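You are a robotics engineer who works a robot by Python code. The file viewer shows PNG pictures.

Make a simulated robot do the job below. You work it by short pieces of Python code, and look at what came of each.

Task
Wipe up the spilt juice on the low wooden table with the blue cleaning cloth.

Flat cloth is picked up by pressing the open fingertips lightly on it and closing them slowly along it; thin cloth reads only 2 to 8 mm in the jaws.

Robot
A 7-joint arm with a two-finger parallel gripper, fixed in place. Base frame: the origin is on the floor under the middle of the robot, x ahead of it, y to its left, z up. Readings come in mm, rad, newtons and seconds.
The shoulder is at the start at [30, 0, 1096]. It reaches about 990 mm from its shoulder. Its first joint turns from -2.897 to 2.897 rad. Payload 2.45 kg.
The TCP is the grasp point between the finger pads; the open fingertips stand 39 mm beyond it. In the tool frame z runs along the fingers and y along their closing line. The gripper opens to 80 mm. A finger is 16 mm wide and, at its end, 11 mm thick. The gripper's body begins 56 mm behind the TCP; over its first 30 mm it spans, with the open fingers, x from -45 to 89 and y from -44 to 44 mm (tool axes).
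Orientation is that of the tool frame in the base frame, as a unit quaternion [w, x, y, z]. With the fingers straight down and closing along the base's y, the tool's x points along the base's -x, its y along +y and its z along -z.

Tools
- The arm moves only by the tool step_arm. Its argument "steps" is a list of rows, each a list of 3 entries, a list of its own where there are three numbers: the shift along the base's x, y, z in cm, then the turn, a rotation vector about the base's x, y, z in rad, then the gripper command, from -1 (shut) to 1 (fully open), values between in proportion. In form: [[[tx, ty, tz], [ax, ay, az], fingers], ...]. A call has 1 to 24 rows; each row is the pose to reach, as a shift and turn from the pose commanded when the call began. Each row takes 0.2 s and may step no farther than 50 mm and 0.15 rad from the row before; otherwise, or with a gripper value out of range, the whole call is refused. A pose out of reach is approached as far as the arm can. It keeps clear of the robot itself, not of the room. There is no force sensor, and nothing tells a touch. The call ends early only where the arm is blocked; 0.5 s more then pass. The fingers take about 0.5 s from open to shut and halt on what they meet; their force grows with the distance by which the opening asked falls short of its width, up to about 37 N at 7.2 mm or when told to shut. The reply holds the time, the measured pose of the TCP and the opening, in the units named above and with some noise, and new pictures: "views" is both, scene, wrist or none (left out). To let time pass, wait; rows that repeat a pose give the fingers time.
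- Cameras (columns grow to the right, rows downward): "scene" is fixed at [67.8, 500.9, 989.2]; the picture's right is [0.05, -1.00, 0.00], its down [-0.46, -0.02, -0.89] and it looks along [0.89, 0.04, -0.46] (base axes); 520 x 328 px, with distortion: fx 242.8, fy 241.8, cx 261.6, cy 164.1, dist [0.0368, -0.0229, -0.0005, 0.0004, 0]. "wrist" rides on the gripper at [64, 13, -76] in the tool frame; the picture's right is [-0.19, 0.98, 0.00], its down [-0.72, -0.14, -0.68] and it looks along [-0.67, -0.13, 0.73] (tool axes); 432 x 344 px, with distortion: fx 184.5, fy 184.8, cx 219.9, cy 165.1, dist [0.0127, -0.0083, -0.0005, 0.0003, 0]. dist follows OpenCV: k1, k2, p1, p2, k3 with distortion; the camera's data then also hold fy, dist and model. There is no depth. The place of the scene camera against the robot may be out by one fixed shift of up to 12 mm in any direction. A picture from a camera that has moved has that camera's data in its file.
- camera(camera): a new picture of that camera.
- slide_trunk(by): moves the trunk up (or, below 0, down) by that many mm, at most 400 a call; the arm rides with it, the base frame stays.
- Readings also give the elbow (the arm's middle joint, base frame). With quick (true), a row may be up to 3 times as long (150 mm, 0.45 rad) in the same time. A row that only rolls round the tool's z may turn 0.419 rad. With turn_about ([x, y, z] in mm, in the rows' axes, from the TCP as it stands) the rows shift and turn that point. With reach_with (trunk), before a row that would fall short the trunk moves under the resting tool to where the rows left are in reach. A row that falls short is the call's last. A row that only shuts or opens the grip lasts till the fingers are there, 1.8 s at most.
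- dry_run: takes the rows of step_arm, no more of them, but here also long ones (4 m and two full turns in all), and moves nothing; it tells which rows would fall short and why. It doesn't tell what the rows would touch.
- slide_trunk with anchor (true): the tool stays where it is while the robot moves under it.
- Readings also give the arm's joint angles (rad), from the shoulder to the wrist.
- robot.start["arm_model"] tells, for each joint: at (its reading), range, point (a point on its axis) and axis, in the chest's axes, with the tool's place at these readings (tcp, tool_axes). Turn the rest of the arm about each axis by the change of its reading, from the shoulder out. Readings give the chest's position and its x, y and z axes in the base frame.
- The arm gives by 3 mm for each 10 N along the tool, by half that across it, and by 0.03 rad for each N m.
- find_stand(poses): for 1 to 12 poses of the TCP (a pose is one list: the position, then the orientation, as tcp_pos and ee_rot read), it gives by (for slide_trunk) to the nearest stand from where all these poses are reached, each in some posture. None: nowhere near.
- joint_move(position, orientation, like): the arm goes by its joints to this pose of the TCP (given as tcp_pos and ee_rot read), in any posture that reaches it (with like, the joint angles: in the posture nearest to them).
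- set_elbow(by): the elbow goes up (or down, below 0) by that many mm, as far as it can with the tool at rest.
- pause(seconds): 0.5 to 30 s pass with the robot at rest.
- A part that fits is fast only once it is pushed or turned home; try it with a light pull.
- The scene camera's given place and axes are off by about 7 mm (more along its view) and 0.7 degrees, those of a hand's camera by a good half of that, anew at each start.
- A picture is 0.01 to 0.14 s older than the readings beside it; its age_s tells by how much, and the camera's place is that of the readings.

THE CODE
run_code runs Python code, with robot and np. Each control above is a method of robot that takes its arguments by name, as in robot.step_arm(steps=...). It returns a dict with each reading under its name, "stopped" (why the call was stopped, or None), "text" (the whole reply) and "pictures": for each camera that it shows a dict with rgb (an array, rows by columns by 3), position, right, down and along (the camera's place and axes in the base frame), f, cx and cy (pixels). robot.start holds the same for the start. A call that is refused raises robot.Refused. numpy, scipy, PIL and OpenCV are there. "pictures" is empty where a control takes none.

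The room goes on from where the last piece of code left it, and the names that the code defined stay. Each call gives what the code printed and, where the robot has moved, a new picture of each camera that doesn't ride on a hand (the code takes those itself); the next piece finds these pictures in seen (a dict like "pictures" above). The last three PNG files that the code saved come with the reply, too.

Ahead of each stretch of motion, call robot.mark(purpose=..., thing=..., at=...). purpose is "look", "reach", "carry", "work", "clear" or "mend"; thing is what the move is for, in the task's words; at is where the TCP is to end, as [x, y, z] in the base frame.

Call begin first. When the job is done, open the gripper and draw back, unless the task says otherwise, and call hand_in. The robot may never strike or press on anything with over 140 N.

Request:
begin()

```text
The code runs in /workdir/runs/start0.
time: 0.0
tcp_pos: [542.9, 131.9, 727.6]
ee_rot: [0.0, 0.0, 1.0, 0.0]
gripper_width: 80.2
joint angles: [-0.271, 1.028, -0.024, 1.777, 0.065, 0.337, 0.197]
elbow: [383.3, 98.9, 1270.3]
trunk travel left (down, up): [-125.0, 415.0]
chest position: [0.1, 0.0, 1096.0]
chest axes: [[1.0, 0.0002, -0.0003], [-0.0002, 1.0, -0.0001], [0.0003, 0.0001, 1.0]]
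at 0 s; pictures: scene
```

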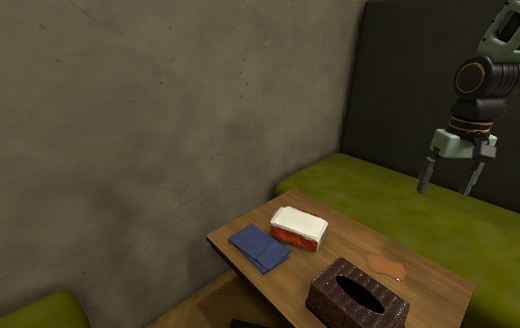

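```python
from PIL import Image
import cv2
print(robot.start.keys())
for k,v in robot.start.items():
    if k!='pictures': print(k, v)
s=robot.camera(camera='scene'); w=robot.camera(camera='wrist')
S=s['pictures']['scene']; W=w['pictures']['wrist']
print({k:v for k,v in S.items() if k!='rgb'})
print({k:v for k,v in W.items() if k!='rgb'})
Image.fromarray(S['rgb']).crop((190,170,490,328)).resize((1500,790),Image.BICUBIC).save('s0.png')
Image.fromarray(W['rgb']).resize((1296,1032),Image.BICUBIC).save('w0.png')
```

```text
dict_keys(['stopped', 'text', 'time', 'tcp_pos', 'ee_rot', 'gripper_width', 'joint angles', 'elbow', 'trunk travel left (down, up)', 'chest position', 'chest axes', 'pictures', 'arm_model'])
stopped None
text time: 0.0
tcp_pos: [542.9, 131.9, 727.6]
ee_rot: [0.0, 0.0, 1.0, 0.0]
gripper_width: 80.2
joint angles: [-0.271, 1.028, -0.024, 1.777, 0.065, 0.337, 0.197]
elbow: [383.3, 98.9, 1270.3]
trunk travel left (down, up): [-125.0, 415.0]
chest position: [0.1, 0.0, 1096.0]
chest axes: [[1.0, 0.0002, -0.0003], [-0.0002, 1.0, -0.0001], [0.0003, 0.0001, 1.0]]
time 0.0
tcp_pos [542.9, 131.9, 727.6]
ee_rot [0.0, 0.0, 1.0, 0.0]
gripper_width 80.2
joint angles [-0.271, 1.028, -0.024, 1.777, 0.065, 0.337, 0.197]
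elbow [383.3, 98.9, 1270.3]
trunk travel left (down, up) [-125.0, 415.0]
chest position [0.1, 0.0, 1096.0]
chest axes [[1.0, 0.0002, -0.0003], [-0.0002, 1.0, -0.0001], [0.0003, 0.0001, 1.0]]
arm_model {'at': [-0.27122, 1.02782, -0.02513, 1.77727, 0.06423, 0.3372, 0.19722], 'range': [[-2.86234, 2.86234], [-1.46608, 2.05949], [-2.56563, 2.56563], [0.03491, 2.56563], [-2.86234, 2.86234], [-2.00713, 2.00713], [-3.00197, 3.00197]], 'point': [[29.7, -0.1, -172.8], [29.6, -0.1, 0.3], [130.0, 27.8, 63.2], [384.1, 97.4, 176.2], [459.0, 115.0, 76.2], [541.7, 131.4, -164.0], [541.8, 131.4, -234.0]], 'axis': [[0.0003, 0.0001, -1.0], [-0.2678, 0.9635, 0.0], [0.8247, 0.2293, 0.5171], [-0.2552, 0.9666, -0.0216], [0.3249, 0.0647, -0.9435], [-0.1962, 0.9806, -0.0003], [0.0005, -0.0002, -1.0]], 'slides': [False, False, False, False, False, False, False], 'tcp': [541.8, 131.4, -367.7], 'tool_axes': [[-1.0, -0.0002, -0.0005], [-0.0002, 1.0, -0.0002], [0.0005, -0.0002, -1.0]]}
{'position': array([ 67.8, 500.9, 989.2]), 'right': array([ 0.0486, -0.9988,  0.    ]), 'down': array([-0.4592, -0.0224, -0.888 ]), 'along': array([ 0.887 ,  0.0432, -0.4598]), 'f': 242.8, 'cx': 261.6, 'cy': 164.1, 'fy': 241.8, 'dist': array([ 0.0368, -0.0229, -0.0005,  0.0004,  0.    ]), 'model': 'radial', 'age_s': 0.085}
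{'position': array([478.8, 143.8, 804.7]), 'right': array([ 1.927e-01,  9.812e-01, -7.000e-04]), 'down': array([ 0.7169, -0.1404,  0.6829]), 'along': array([ 0.67  , -0.1321, -0.7305]), 'f': 184.5, 'cx': 219.9, 'cy': 165.1, 'fy': 184.8, 'dist': array([ 0.0127, -0.0083, -0.0005,  0.0003,  0.    ]), 'model': 'radial', 'age_s': 0.079}
at 0 s; pictures: s0.png, w0.png
```

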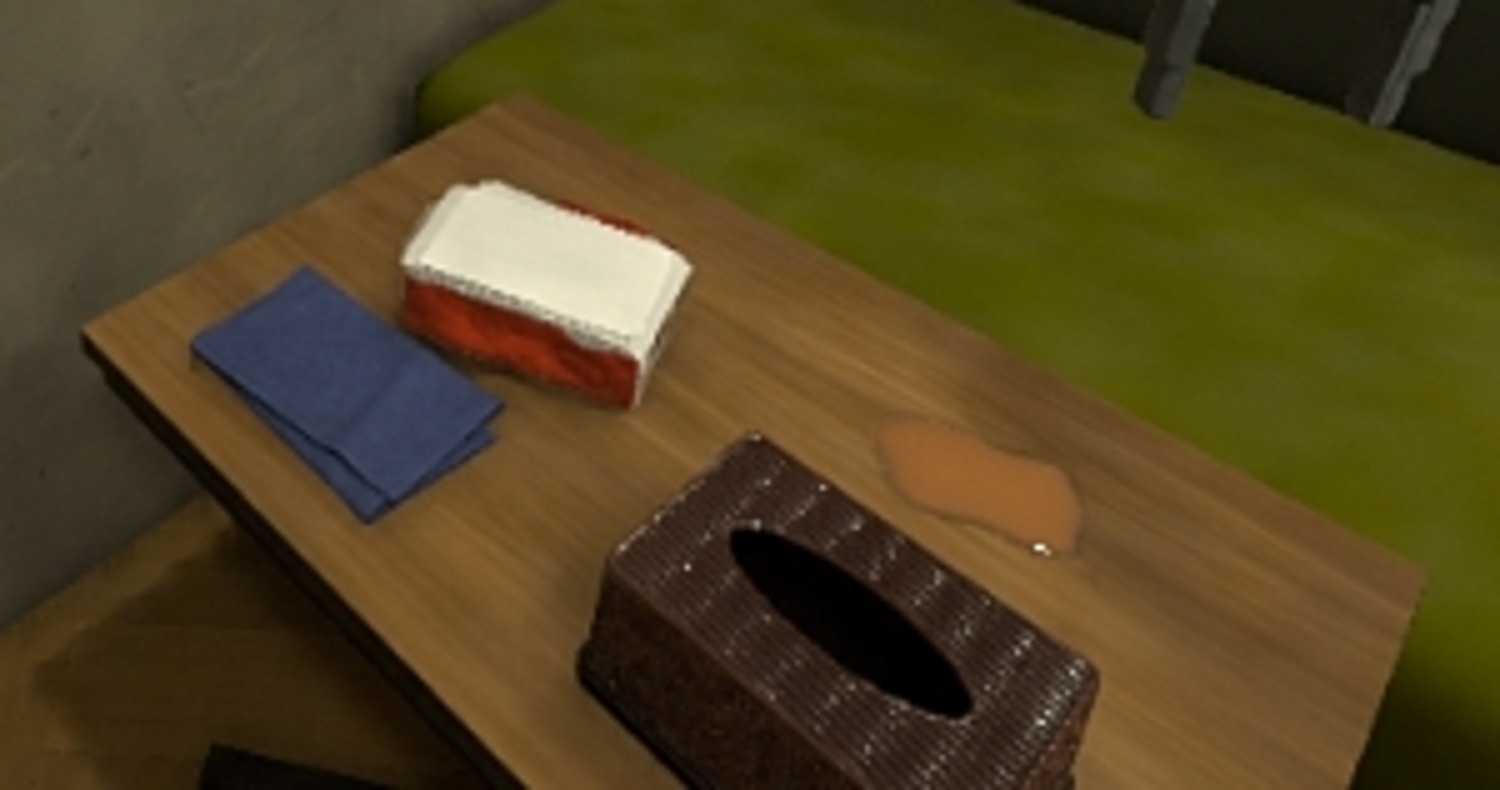

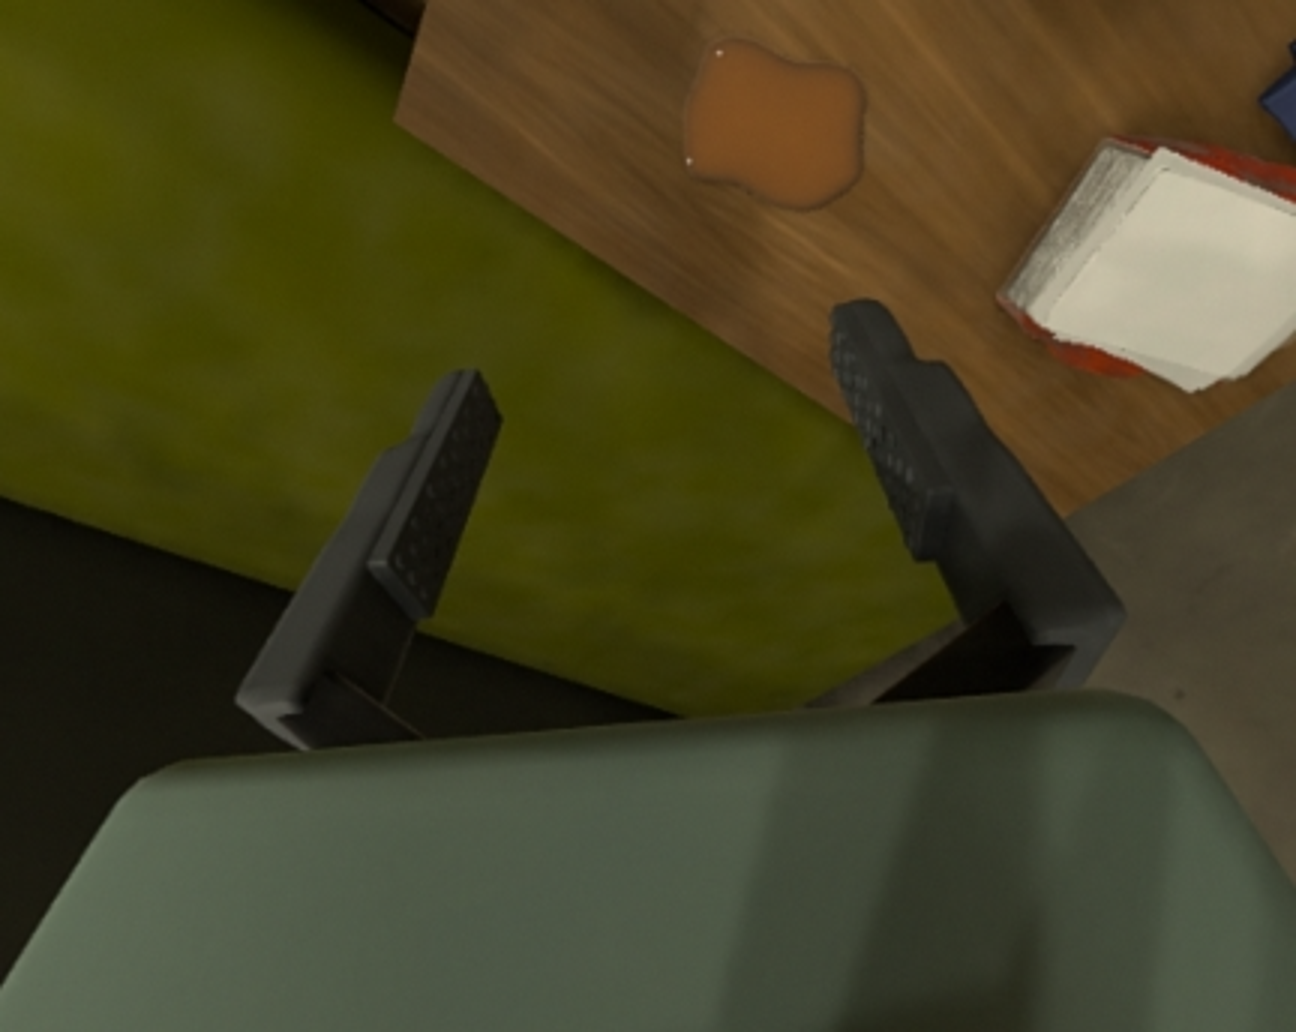

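```python
def K(C): return np.array([[C['f'],0,C['cx']],[0,C.get('fy',C['f']),C['cy']],[0,0,1.]])
def Rm(C): return np.array([C['right'],C['down'],C['along']],float)
def ray(C,uv):
    p=cv2.undistortPoints(np.array([[uv]],float),K(C),np.array(C['dist'],float))[0,0]
    d=Rm(C).T@np.array([p[0],p[1],1.]); return d/np.linalg.norm(d)
def onz(C,uv,z):
    d=ray(C,uv); o=np.array(C['position'],float); return o+d*(z-o[2])/d[2]
def proj(C,P):
    P=np.atleast_2d(np.array(P,float)); q=(P-np.array(C['position']))@Rm(C).T
    return cv2.projectPoints(q,np.zeros(3),np.zeros(3),K(C),np.array(C['dist'],float))[0][:,0]
def tri(obs):
    A=np.zeros((3,3));b=np.zeros(3)
    for C,uv in obs:
        d=ray(C,uv);M=np.eye(3)-np.outer(d,d);A+=M;b+=M@np.array(C['position'])
    P=np.linalg.solve(A,b)
    return P,[float(np.linalg.norm(np.cross(ray(C,uv),P-np.array(C['position'])))) for C,uv in obs]
sc=lambda X,Y:(190+(X+.5)/5-.5,170+(Y+.5)/5-.5)
wc=lambda X,Y:((X+.5)/3-.5,(Y+.5)/3-.5)
print('corner',tri([(S,sc(1427,572)),(W,wc(395,121))]))
print('cloth corner',tri([(S,sc(505,403)),(W,wc(1260,100))]))
print('spill',tri([(S,sc(980,482)),(W,wc(775,122))]))
print('box',tri([(S,sc(636,406)),(W,wc(1108,139))]))
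def ortho(C,z,x0=350,x1=1000,y0=-100,y1=750,res=.6):
    xs=np.arange(x1,x0,-res); ys=np.arange(y1,y0,-res)
    X,Y=np.meshgrid(xs,ys,indexing='ij')
    P=np.stack([X,Y,np.full_like(X,z)],-1).reshape(-1,3)
    q=(P-np.array(C['position']))@Rm(C).T
    x=q[:,0]/q[:,2];y=q[:,1]/q[:,2];r2=x*x+y*y;k1,k2,p1,p2,k3=C['dist']
    g=1+k1*r2+k2*r2*r2
    u=(x*g+2*p1*x*y+p2*(r2+2*x*x))*C['f']+C['cx']; v=(y*g+p1*(r2+2*y*y)+2*p2*x*y)*C['fy']+C['cy']
    bad=(q[:,2]<=0)|(r2>3); u[bad]=-1;v[bad]=-1
    im=cv2.remap(np.ascontiguousarray(C['rgb']),u.reshape(X.shape).astype('f4'),v.reshape(X.shape).astype('f4'),cv2.INTER_CUBIC)
    for gx in range(int(np.ceil(x0/50)*50),x1,50):
        r=int((x1-gx)/res); cv2.line(im,(0,r),(8,r),(255,255,0)); cv2.putText(im,str(gx),(10,r+4),0,.4,(255,255,0))
        for gy in range(int(np.ceil(y0/50)*50),y1,50):
            c=int((y1-gy)/res); cv2.drawMarker(im,(c,r),(0,255,255),0,6)
    for gy in range(int(np.ceil(y0/50)*50),y1,50):
        c=int((y1-gy)/res); cv2.putText(im,str(gy),(c-12,12),0,.4,(255,255,0))
    return im
```

```text
corner (array([507.7577011 , -16.75364393, 431.30641207]), [1.823143252292836, 1.8231432522929232])
cloth corner (array([583.6646607 , 443.72880725, 446.17341467]), [3.4126121491844312, 3.4126121491841532])
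spill (array([546.39519593, 191.77150774, 440.72792805]), [2.9942758275579697, 2.9942758275578796])
box (array([587.17757554, 369.23057579, 445.72768447]), [4.610903190875611, 4.610903190875442])
at 0 s; pictures: none, as the robot has not moved
```

```python
a=ortho(S,438,300,900,-100,700,.8); b=ortho(W,438,300,900,-100,700,.8)
Image.fromarray(a).save('a.png'); Image.fromarray(b).save('b.png')
```

```text
at 0 s; pictures: a.png, b.png
```

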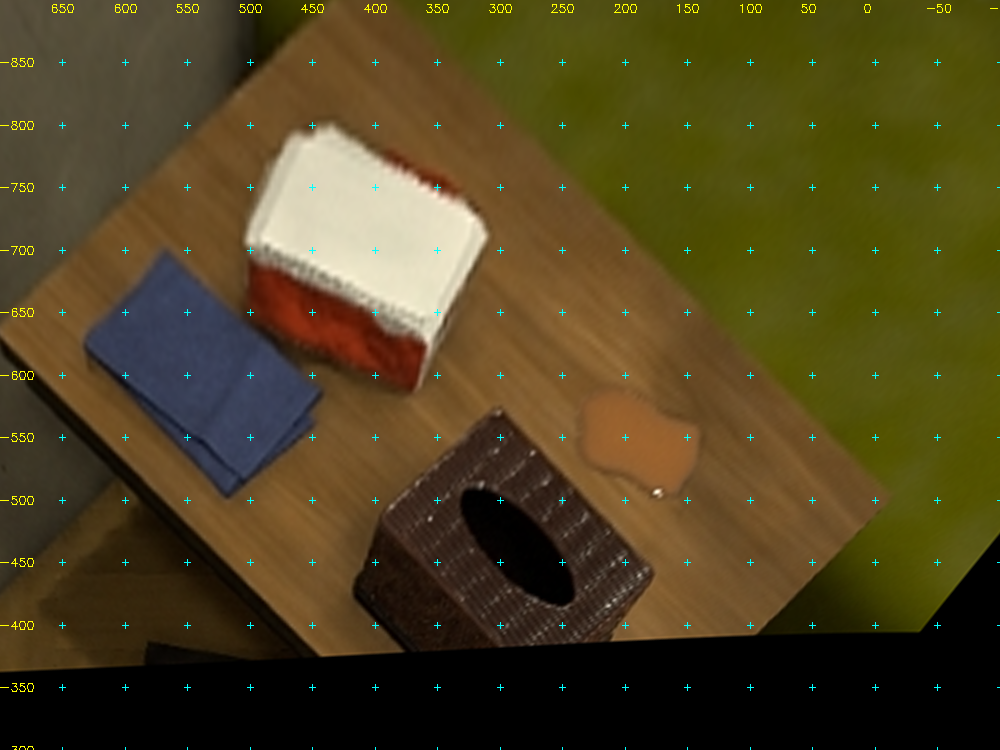

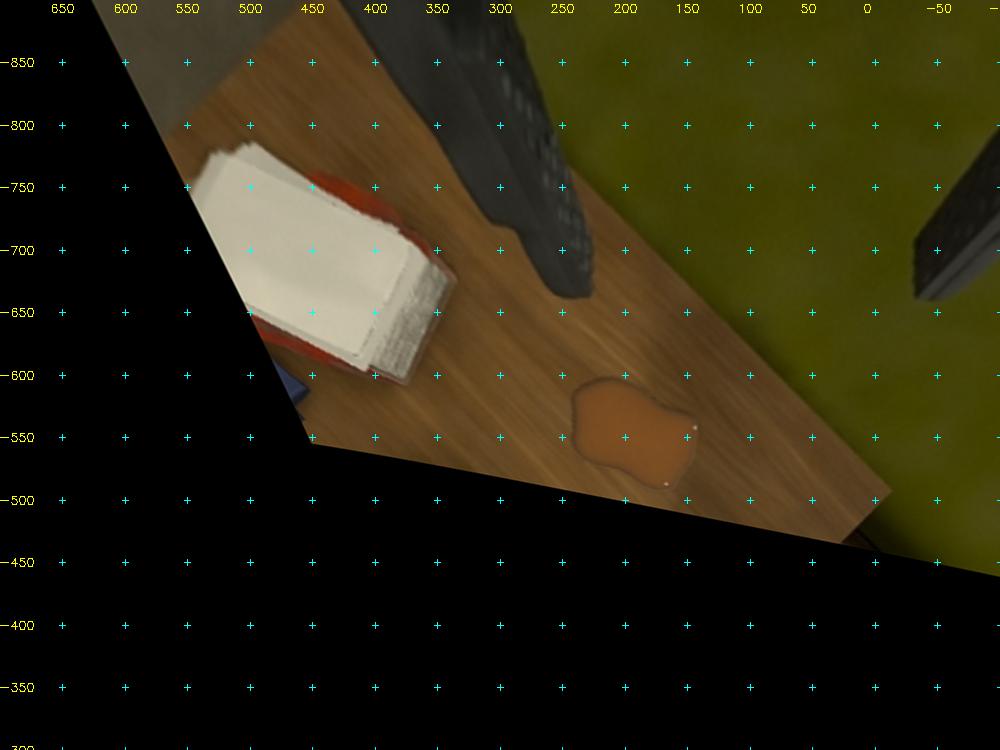

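```python
from scipy.spatial.transform import Rotation as Ro
def q2R(q): return Ro.from_quat([q[1],q[2],q[3],q[0]])
def R2q(R):
    x,y,z,w=R.as_quat(); return [float(w),float(x),float(y),float(z)]
R0=q2R([0,0,1,0])
def ori(yaw,tilt): return Ro.from_euler('z',yaw,degrees=True)*Ro.from_euler('y',-tilt,degrees=True)*R0
print(ori(45,20).as_matrix().round(2))
for yaw,tilt in [(-43,0),(47,0),(47,10),(47,13),(47,16),(47,20),(47,25),(0,25),(0,30)]:
    R=ori(yaw,tilt); p=np.array([600,540,436])-R.apply([0,0,39])
    r=robot.find_stand(poses=[list(map(float,p))+R2q(R)])
    print(yaw,tilt,r['text'])
print('wall',onz(S,sc(0,630),0),onz(S,sc(205,495),0))
big=Image.fromarray(S['rgb']).crop((220,215,300,280)).resize((1280,1040),Image.LANCZOS); big.save('c.png')
```

```text
[[-0.66 -0.71  0.24]
 [-0.66  0.71  0.24]
 [-0.34 -0.   -0.94]]
-43 0 by: None
47 0 by: None
47 10 by: None
47 13 by: None
47 16 by: None
47 20 by: None
47 25 by: None
0 25 by: None
0 30 by: None
wall [727.13801191 843.12884059   0.        ] [871.36419685 689.50656032   0.        ]
at 0 s; pictures: scene, c.png
```

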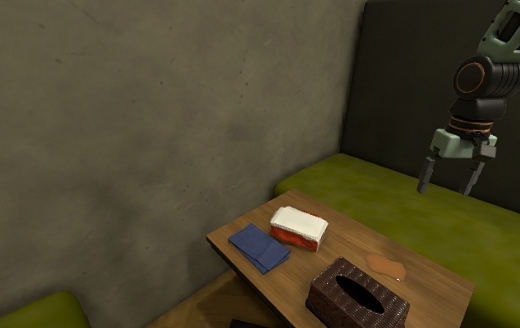

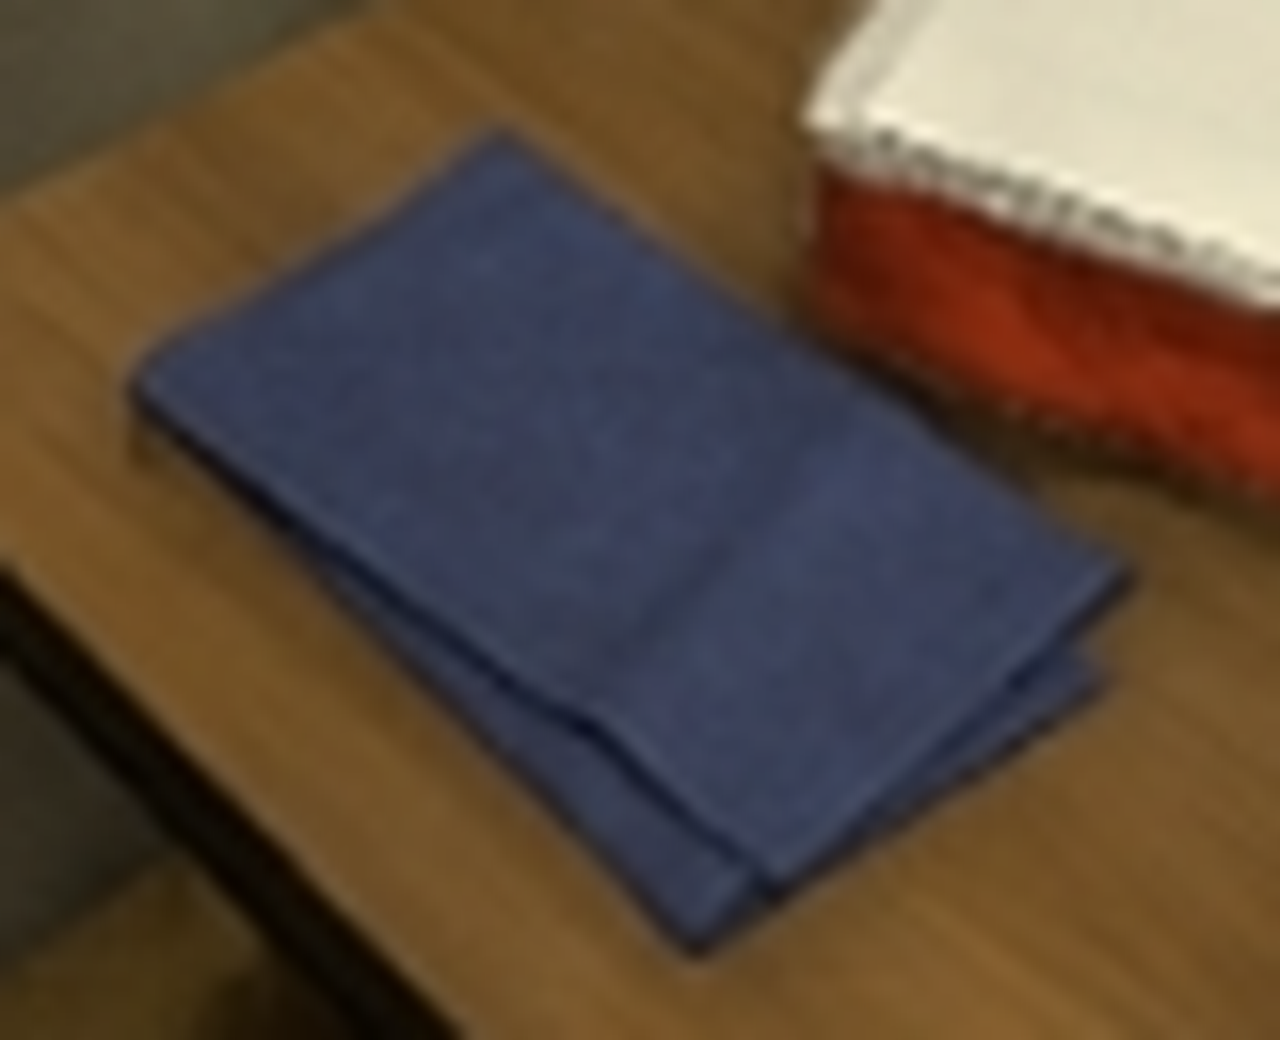

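```python
for tip in [(600,540),(590,528),(580,516),(570,503),(560,490),(553,190)]:
    out=[]
    for tilt in [0,10,15,20,25,30,35,40,45,55]:
        R=ori(45,tilt); p=np.array([*tip,436])-R.apply([0,0,39])
        r=robot.find_stand(poses=[list(map(float,p))+R2q(R)])
        out.append((tilt,r['text']))
    print(tip,out)
AM=robot.start['arm_model']
def fk(q):
    T=np.eye(4)
    pts=[]
    for i in range(7):
        a=np.array(AM['axis'][i]);a=a/np.linalg.norm(a);p=np.array(AM['point'][i])
        pts.append((T@np.r_[p,1])[:3])
        Rr=Ro.from_rotvec(a*(q[i]-AM['at'][i])).as_matrix();M=np.eye(4);M[:3,:3]=Rr;M[:3,3]=p-Rr@p;T=T@M
    return (T@np.r_[AM['tcp'],1])[:3],T[:3,:3]@np.array(AM['tool_axes']).T,np.array(pts)
for q4 in [0.035,.2,.4,.6,.8,1.0]:
    t,Rr,pts=fk([0,1.5,0,q4,0,0,0]); print(q4,np.linalg.norm(pts[5]-pts[1]))
```

```text
(600, 540) [(0, 'by: None'), (10, 'by: None'), (15, 'by: None'), (20, 'by: None'), (25, 'by: None'), (30, 'by: None'), (35, 'by: -100.0'), (40, 'by: -100.0'), (45, 'by: -100.0'), (55, 'by: -100.0')]
(590, 528) [(0, 'by: None'), (10, 'by: None'), (15, 'by: None'), (20, 'by: None'), (25, 'by: None'), (30, 'by: -100.0'), (35, 'by: -100.0'), (40, 'by: -100.0'), (45, 'by: -100.0'), (55, 'by: -100.0')]
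(580, 516) [(0, 'by: None'), (10, 'by: None'), (15, 'by: None'), (20, 'by: None'), (25, 'by: -100.0'), (30, 'by: -100.0'), (35, 'by: -100.0'), (40, 'by: -100.0'), (45, 'by: -100.0'), (55, 'by: -100.0')]
(570, 503) [(0, 'by: None'), (10, 'by: None'), (15, 'by: None'), (20, 'by: -100.0'), (25, 'by: -100.0'), (30, 'by: -100.0'), (35, 'by: -100.0'), (40, 'by: -100.0'), (45, 'by: -100.0'), (55, 'by: -100.0')]
(560, 490) [(0, 'by: None'), (10, 'by: None'), (15, 'by: -100.0'), (20, 'by: -100.0'), (25, 'by: -100.0'), (30, 'by: -100.0'), (35, 'by: -100.0'), (40, 'by: -100.0'), (45, 'by: -100.0'), (55, 'by: -100.0')]
(553, 190) [(0, 'by: -100.0'), (10, 'by: -100.0'), (15, 'by: -100.0'), (20, 'by: -100.0'), (25, 'by: -100.0'), (30, 'by: -100.0'), (35, 'by: -100.0'), (40, 'by: -100.0'), (45, 'by: -100.0'), (55, 'by: -100.0')]
0.035 781.3115142540814
0.2 784.0450367145611
0.4 780.2203159204416
0.6 768.6124357149125
0.8 749.3379592138319
1.0 722.5905174192227
at 0 s; pictures: scene
```

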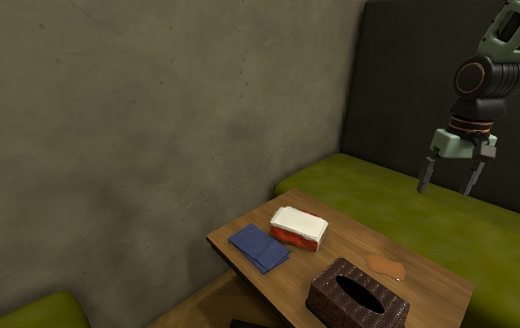

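```python
cmdP=np.array([542.9,131.9,727.6]); cmdR=R0
def row(p,R,g,P0=None,Rb=None):
    P0=cmdP if P0 is None else P0; Rb=cmdR if Rb is None else Rb
    return [list(map(float,(np.array(p)-P0)/10)),list(map(float,(R*Rb.inv()).as_rotvec())),float(g)]
for tip in [(600,540),(590,528),(580,516)]:
    for tilt in [10,15,20,25,30]:
        R=ori(45,tilt); p=np.array([*tip,434+123])-R.apply([0,0,39])
        r=robot.dry_run(steps=[row(p,R,1)])
        print(tip,tilt,r['text'].replace('\n',' | '))
```

```text
(600, 540) 10 would fall short: row 1 (row 1: the arm is stretched; short by 22.0 mm and 0.035 rad; the last pose is in reach with the trunk moved by -50.0 mm; with reach_with the robot looks for a place from which the rows are in reach)
(600, 540) 15 every row is in reach
(600, 540) 20 every row is in reach
(600, 540) 25 every row is in reach
(600, 540) 30 every row is in reach
(590, 528) 10 every row is in reach
(590, 528) 15 every row is in reach
(590, 528) 20 every row is in reach
(590, 528) 25 every row is in reach
(590, 528) 30 every row is in reach
(580, 516) 10 every row is in reach
(580, 516) 15 every row is in reach
(580, 516) 20 every row is in reach
(580, 516) 25 every row is in reach
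(580, 516) 30 every row is in reach
at 0 s; pictures: scene
```

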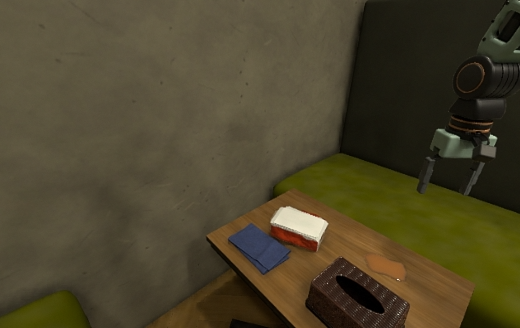

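```python
from scipy.spatial.transform import Slerp
cmdG=1.0
LOG=[]
def send(poses,views='wrist',**kw):
    """poses: list of (p,R,g) absolute"""
    global cmdP,cmdR,cmdG
    rows=[row(p,R,g) for p,R,g in poses]
    r=robot.step_arm(steps=rows,views=views,**kw)
    cmdP,cmdR,cmdG=np.array(poses[-1][0],float),poses[-1][1],poses[-1][2]
    e=np.array(r['tcp_pos'])-cmdP
    print('t',r['time'],'stopped',r['stopped'],'tcp',r['tcp_pos'],'err',e.round(1),'rot err',(q2R(r['ee_rot'])*cmdR.inv()).as_rotvec().round(4),'w',r['gripper_width'],'trunk',r.get('trunk travel left (down, up)'))
    LOG.append(r)
    return r
def line(p,R=None,g=None,n=8,P0=None,Ra=None,g0=None,ease=True):
    P0=cmdP if P0 is None else np.array(P0,float); Ra=cmdR if Ra is None else Ra; g0=cmdG if g0 is None else g0
    R=Ra if R is None else R; g=g0 if g is None else g
    rv=(R*Ra.inv()).as_rotvec(); out=[]
    for i in range(1,n+1):
        t=i/n; s=(0.5*t+0.5*(3*t*t-2*t**3)) if ease else t
        out.append((P0+(np.array(p,float)-P0)*s,Ro.from_rotvec(rv*s)*Ra,g0+(g-g0)*s))
    return out
def show(C,name,k=3): Image.fromarray(C['rgb']).resize((C['rgb'].shape[1]*k,C['rgb'].shape[0]*k),Image.BICUBIC).save(name)
Rg=ori(47,20)
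tgt=[535,470,705]
ps=line(tgt,Rg,1,n=10)
print(robot.dry_run(steps=[row(*p) for p in ps])['text'])
robot.mark(purpose='reach',thing='blue cleaning cloth',at=tgt)
r=send(ps)
print(r['text'])
W1=robot.camera(camera='wrist')['pictures']['wrist']; show(W1,'w1.png')
```

```text
every row is in reach
t 3.3 stopped None tcp [535.7, 469.0, 705.9] err [ 0.7 -1.   0.9] rot err [-0.0036  0.0011  0.0022] w 80.2 trunk [-125.0, 415.0]
time: 3.3
tcp_pos: [535.7, 469.0, 705.9]
ee_rot: [0.158, -0.394, 0.903, 0.068]
gripper_width: 80.2
joint angles: [-0.696, 1.22, 0.07, 1.386, -0.143, 0.195, 0.021]
elbow: [330.7, 257.7, 1199.7]
joints allow a turn about the tool's z of: [4.014, -3.84]
trunk travel left (down, up): [-125.0, 415.0]
chest position: [0.1, 0.0, 1096.0]
chest axes: [[1.0, 0.0002, -0.0004], [-0.0002, 1.0, -0.0001], [0.0004, 0.0001, 1.0]]
at 3 s; pictures: scene, w1.png
```

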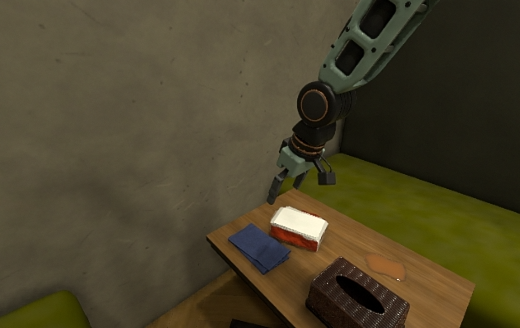

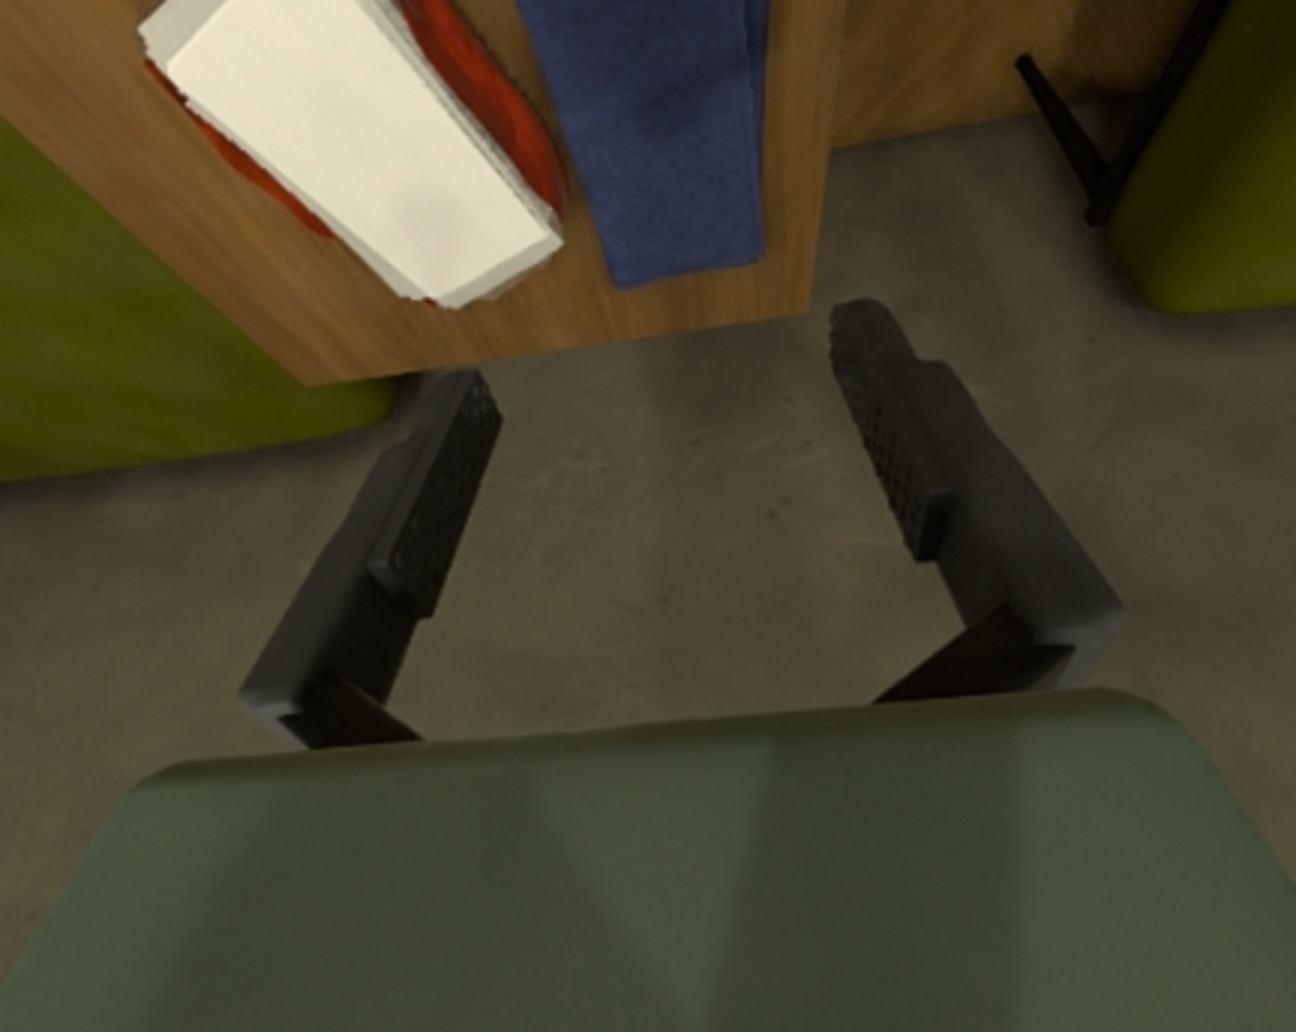

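```python
robot.mark(purpose='reach',thing='blue cleaning cloth',at=[535,470,580])
r=robot.slide_trunk(by=-125)
print(r['text'])
c=robot.camera(camera='wrist'); print(c['text'])
W2=c['pictures']['wrist']; show(W2,'w2.png')
```

```text
time: 5.6
tcp_pos: [535.2, 468.4, 581.4]
ee_rot: [0.157, -0.394, 0.903, 0.068]
gripper_width: 80.2
joint angles: [-0.696, 1.218, 0.07, 1.386, -0.141, 0.197, 0.019]
elbow: [331.0, 257.1, 1073.0]
trunk travel left (down, up): [0.0, 540.0]
chest position: [-0.3, 1.0, 971.3]
chest axes: [[1.0, -0.001, -0.0004], [0.001, 1.0, -0.0002], [0.0004, 0.0002, 1.0]]
taken
at 6 s; pictures: scene, w2.png
```

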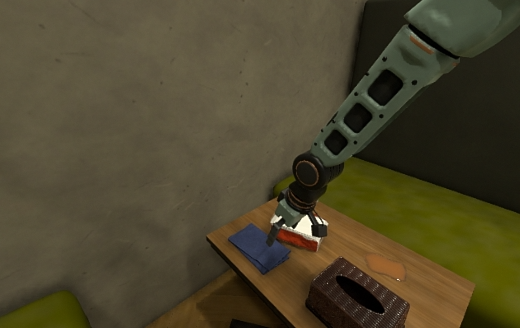

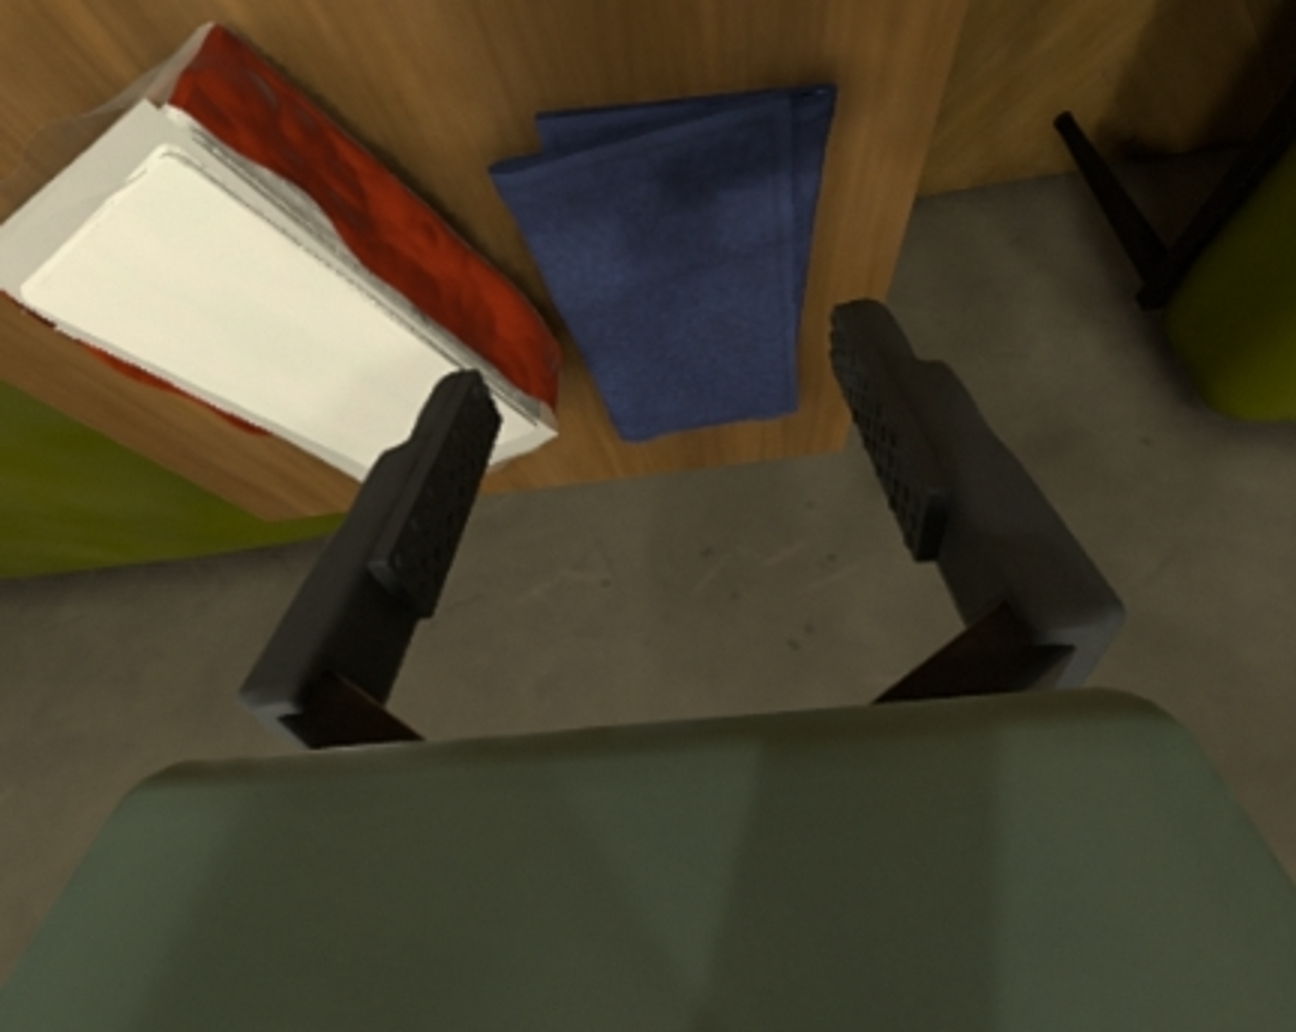

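```python
from scipy.optimize import least_squares
s16=lambda X,Y:(220+(X+.5)/16-.5,215+(Y+.5)/16-.5)
obs={
'A':[('S',sc(81,327)),('W1',wc(808,313)),('W2',wc(843,452))],
'B':[('S',sc(520,90)),('W1',wc(306,386)),('W2',wc(267,521))],
'C':[('S',sc(1427,572)),('W',wc(395,121))],
'c_topNR':[('S',s16(1138,567)),('W',wc(1259,100)),('W2',wc(489,169))],
'c_botNR':[('S',s16(1110,680)),('W2',wc(537,115))],
'c_botNL':[('S',s16(695,955)),('W2',wc(836,86))],
'c_topNL':[('S',s16(775,885)),('W2',wc(790,93))],
'c_FR':[('S',s16(503,125)),('W1',wc(619,288)),('W2',wc(627,441))],
'c_FL':[('S',s16(130,380)),('W1',wc(763,260)),('W2',wc(797,411))],
'napk':[('S',sc(636,406)),('W',wc(1108,139)),('W2',wc(213,22))],
'napk2':[('S',sc(402,262)),('W1',wc(563,242)),('W2',wc(557,433))],
'spill':[('S',sc(980,482)),('W',wc(775,122))],
}
cams={'S':S,'W':W,'W1':W1,'W2':W2}
def adj(C,x):
    R=Rm(C); D=dict(C); D['position']=np.array(C['position'])+R.T@x[:3]
    R2=Ro.from_rotvec(x[3:6]).as_matrix()@R; D['right'],D['down'],D['along']=R2; return D
names=list(obs)
P0s=np.array([tri([(cams[c],uv) for c,uv in obs[n]])[0] for n in names])
for n,p in zip(names,P0s): print(n,p.round(1))
def res(x):
    cs={k:adj(C,x[:6] if k=='S' else x[6:12]) for k,C in cams.items()}
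    P=x[13:].reshape(-1,3); o=[]
    for n,p in zip(names,P):
        for c,uv in obs[n]: o+=list((proj(cs[c],p)[0]-uv)/0.6)
        if n in('A','B','C','spill'): o.append((p[2]-x[12])/.5)
    o+=list(x[:3]/7)+list(x[3:6]/.008)+list(x[6:9]/2.5)+list(x[9:12]/.005)
    return np.array(o)
sol=least_squares(res,np.r_[np.zeros(12),438,P0s.ravel()],loss='soft_l1',x_scale='jac')
x=sol.x; cov=np.linalg.inv(sol.jac.T@sol.jac)
print('S',x[:6].round(3),'W',x[6:12].round(3),'table',x[12],np.sqrt(cov[12,12]))
for n,p in zip(names,x[13:].reshape(-1,3)): print(n,p.round(1))
print(np.abs(res(x)).max(), res(x).std())
xS,xW=x[:6].copy(),x[6:12].copy()
Image.fromarray(ortho(adj(W2,xW),x[12]+5,450,760,380,720,.35)).save('a.png')
for s_ in(-1,1):
    print(proj(W2,np.array(r['tcp_pos'])+q2R(r['ee_rot']).apply([[8,s_*40,39],[-8,s_*40,39],[8,s_*51,39]]))*3+1)
```

```text
A [636.6 704.6 442.2]
B [920.5 411.3 443.7]
C [507.8 -16.8 431.3]
c_topNR [584.1 443.6 446.4]
c_botNR [562.4 449.4 439.8]
c_botNL [501.  520.  442.6]
c_topNL [509.5 506.9 448.8]
c_FR [688.6 567.  452.2]
c_FL [616.4 632.4 451.2]
napk [587.7 369.6 445.4]
napk2 [651.5 504.8 489.6]
spill [546.4 191.8 440.7]
S [-2.647e+00 -3.082e+00  8.720e-01 -2.000e-03  1.000e-03  2.000e-03] W [-1.233e+00  3.080e-01  1.813e+00 -2.000e-03  1.000e-03  2.000e-03] table 439.71233085996425 3.4221902357499445
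A [641.1 707.5 439.7]
B [931.5 411.5 439.7]
C [508.5 -13.  439.7]
c_topNR [586.8 443.8 445.7]
c_botNR [564.9 450.3 441.3]
c_botNL [504.6 521.4 442.5]
c_topNL [512.7 507.9 448.7]
c_FR [694.2 569.2 449. ]
c_FL [621.1 635.3 448.1]
napk [590.4 369.9 445. ]
napk2 [657.  506.3 487.4]
spill [549.2 191.7 439.8]
1.1561885222776644 0.36895509774458324
[[488.55776489 366.23054806]
 [513.98370091 421.84671759]
 [444.59611822 374.16093948]]
[[839.97952856 301.98975685]
 [838.20729857 367.51703625]
 [893.43584241 292.10642454]]
at 6 s; pictures: a.png
```

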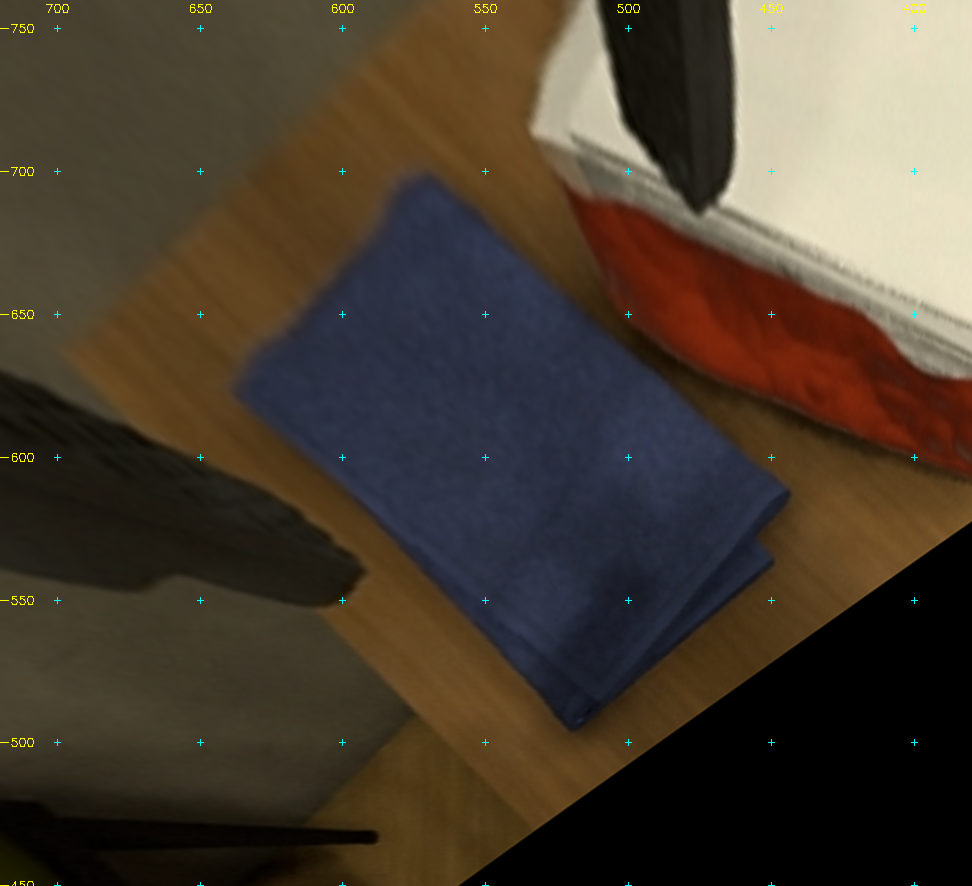

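```python
cmdP=np.array([535,470,580.])
Rg=ori(48,20)
tip=np.array([597,538,466.])
tgt=tip-Rg.apply([0,0,39])
ps=line(tgt,Rg,62/40-1,n=6)
print(tgt,robot.dry_run(steps=[row(*p) for p in ps]+[row(tgt-[0,0,28],Rg,.5)])['text'])
robot.mark(purpose='reach',thing='blue cleaning cloth',at=list(map(float,tgt)))
r=send(ps); print(r['text'])
W3=robot.camera(camera='wrist')['pictures']['wrist']; show(W3,'w3.png')
S3=robot.camera(camera='scene')['pictures']['scene']
Image.fromarray(S3['rgb']).crop((200,170,360,300)).resize((1280,1040),Image.BICUBIC).save('s3.png')
Image.fromarray(S['rgb']).crop((400,100,520,210)).resize((1080,990),Image.BICUBIC).point(lambda v:min(255,v*2)).save('g.png')
```

```text
[588.07461031 528.08735051 502.64801221] every row is in reach
t 8.1 stopped None tcp [587.0, 525.8, 504.3] err [-1.1 -2.3  1.7] rot err [-0.0022 -0.0042  0.0024] w 62.0 trunk [0.0, 540.0]
time: 8.1
tcp_pos: [587.0, 525.8, 504.3]
ee_rot: [0.16, -0.402, 0.899, 0.069]
gripper_width: 62.0
joint angles: [-0.705, 1.566, 0.11, 0.801, -0.148, 0.433, -0.031]
elbow: [336.2, 268.1, 931.3]
joints allow a turn about the tool's z of: [3.491, -3.316]
trunk travel left (down, up): [0.0, 540.0]
chest position: [-0.1, 0.9, 971.2]
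chest axes: [[1.0, -0.0001, -0.0003], [0.0001, 1.0, -0.0002], [0.0003, 0.0002, 1.0]]
at 8 s; pictures: scene, w3.png, s3.png, g.png
```

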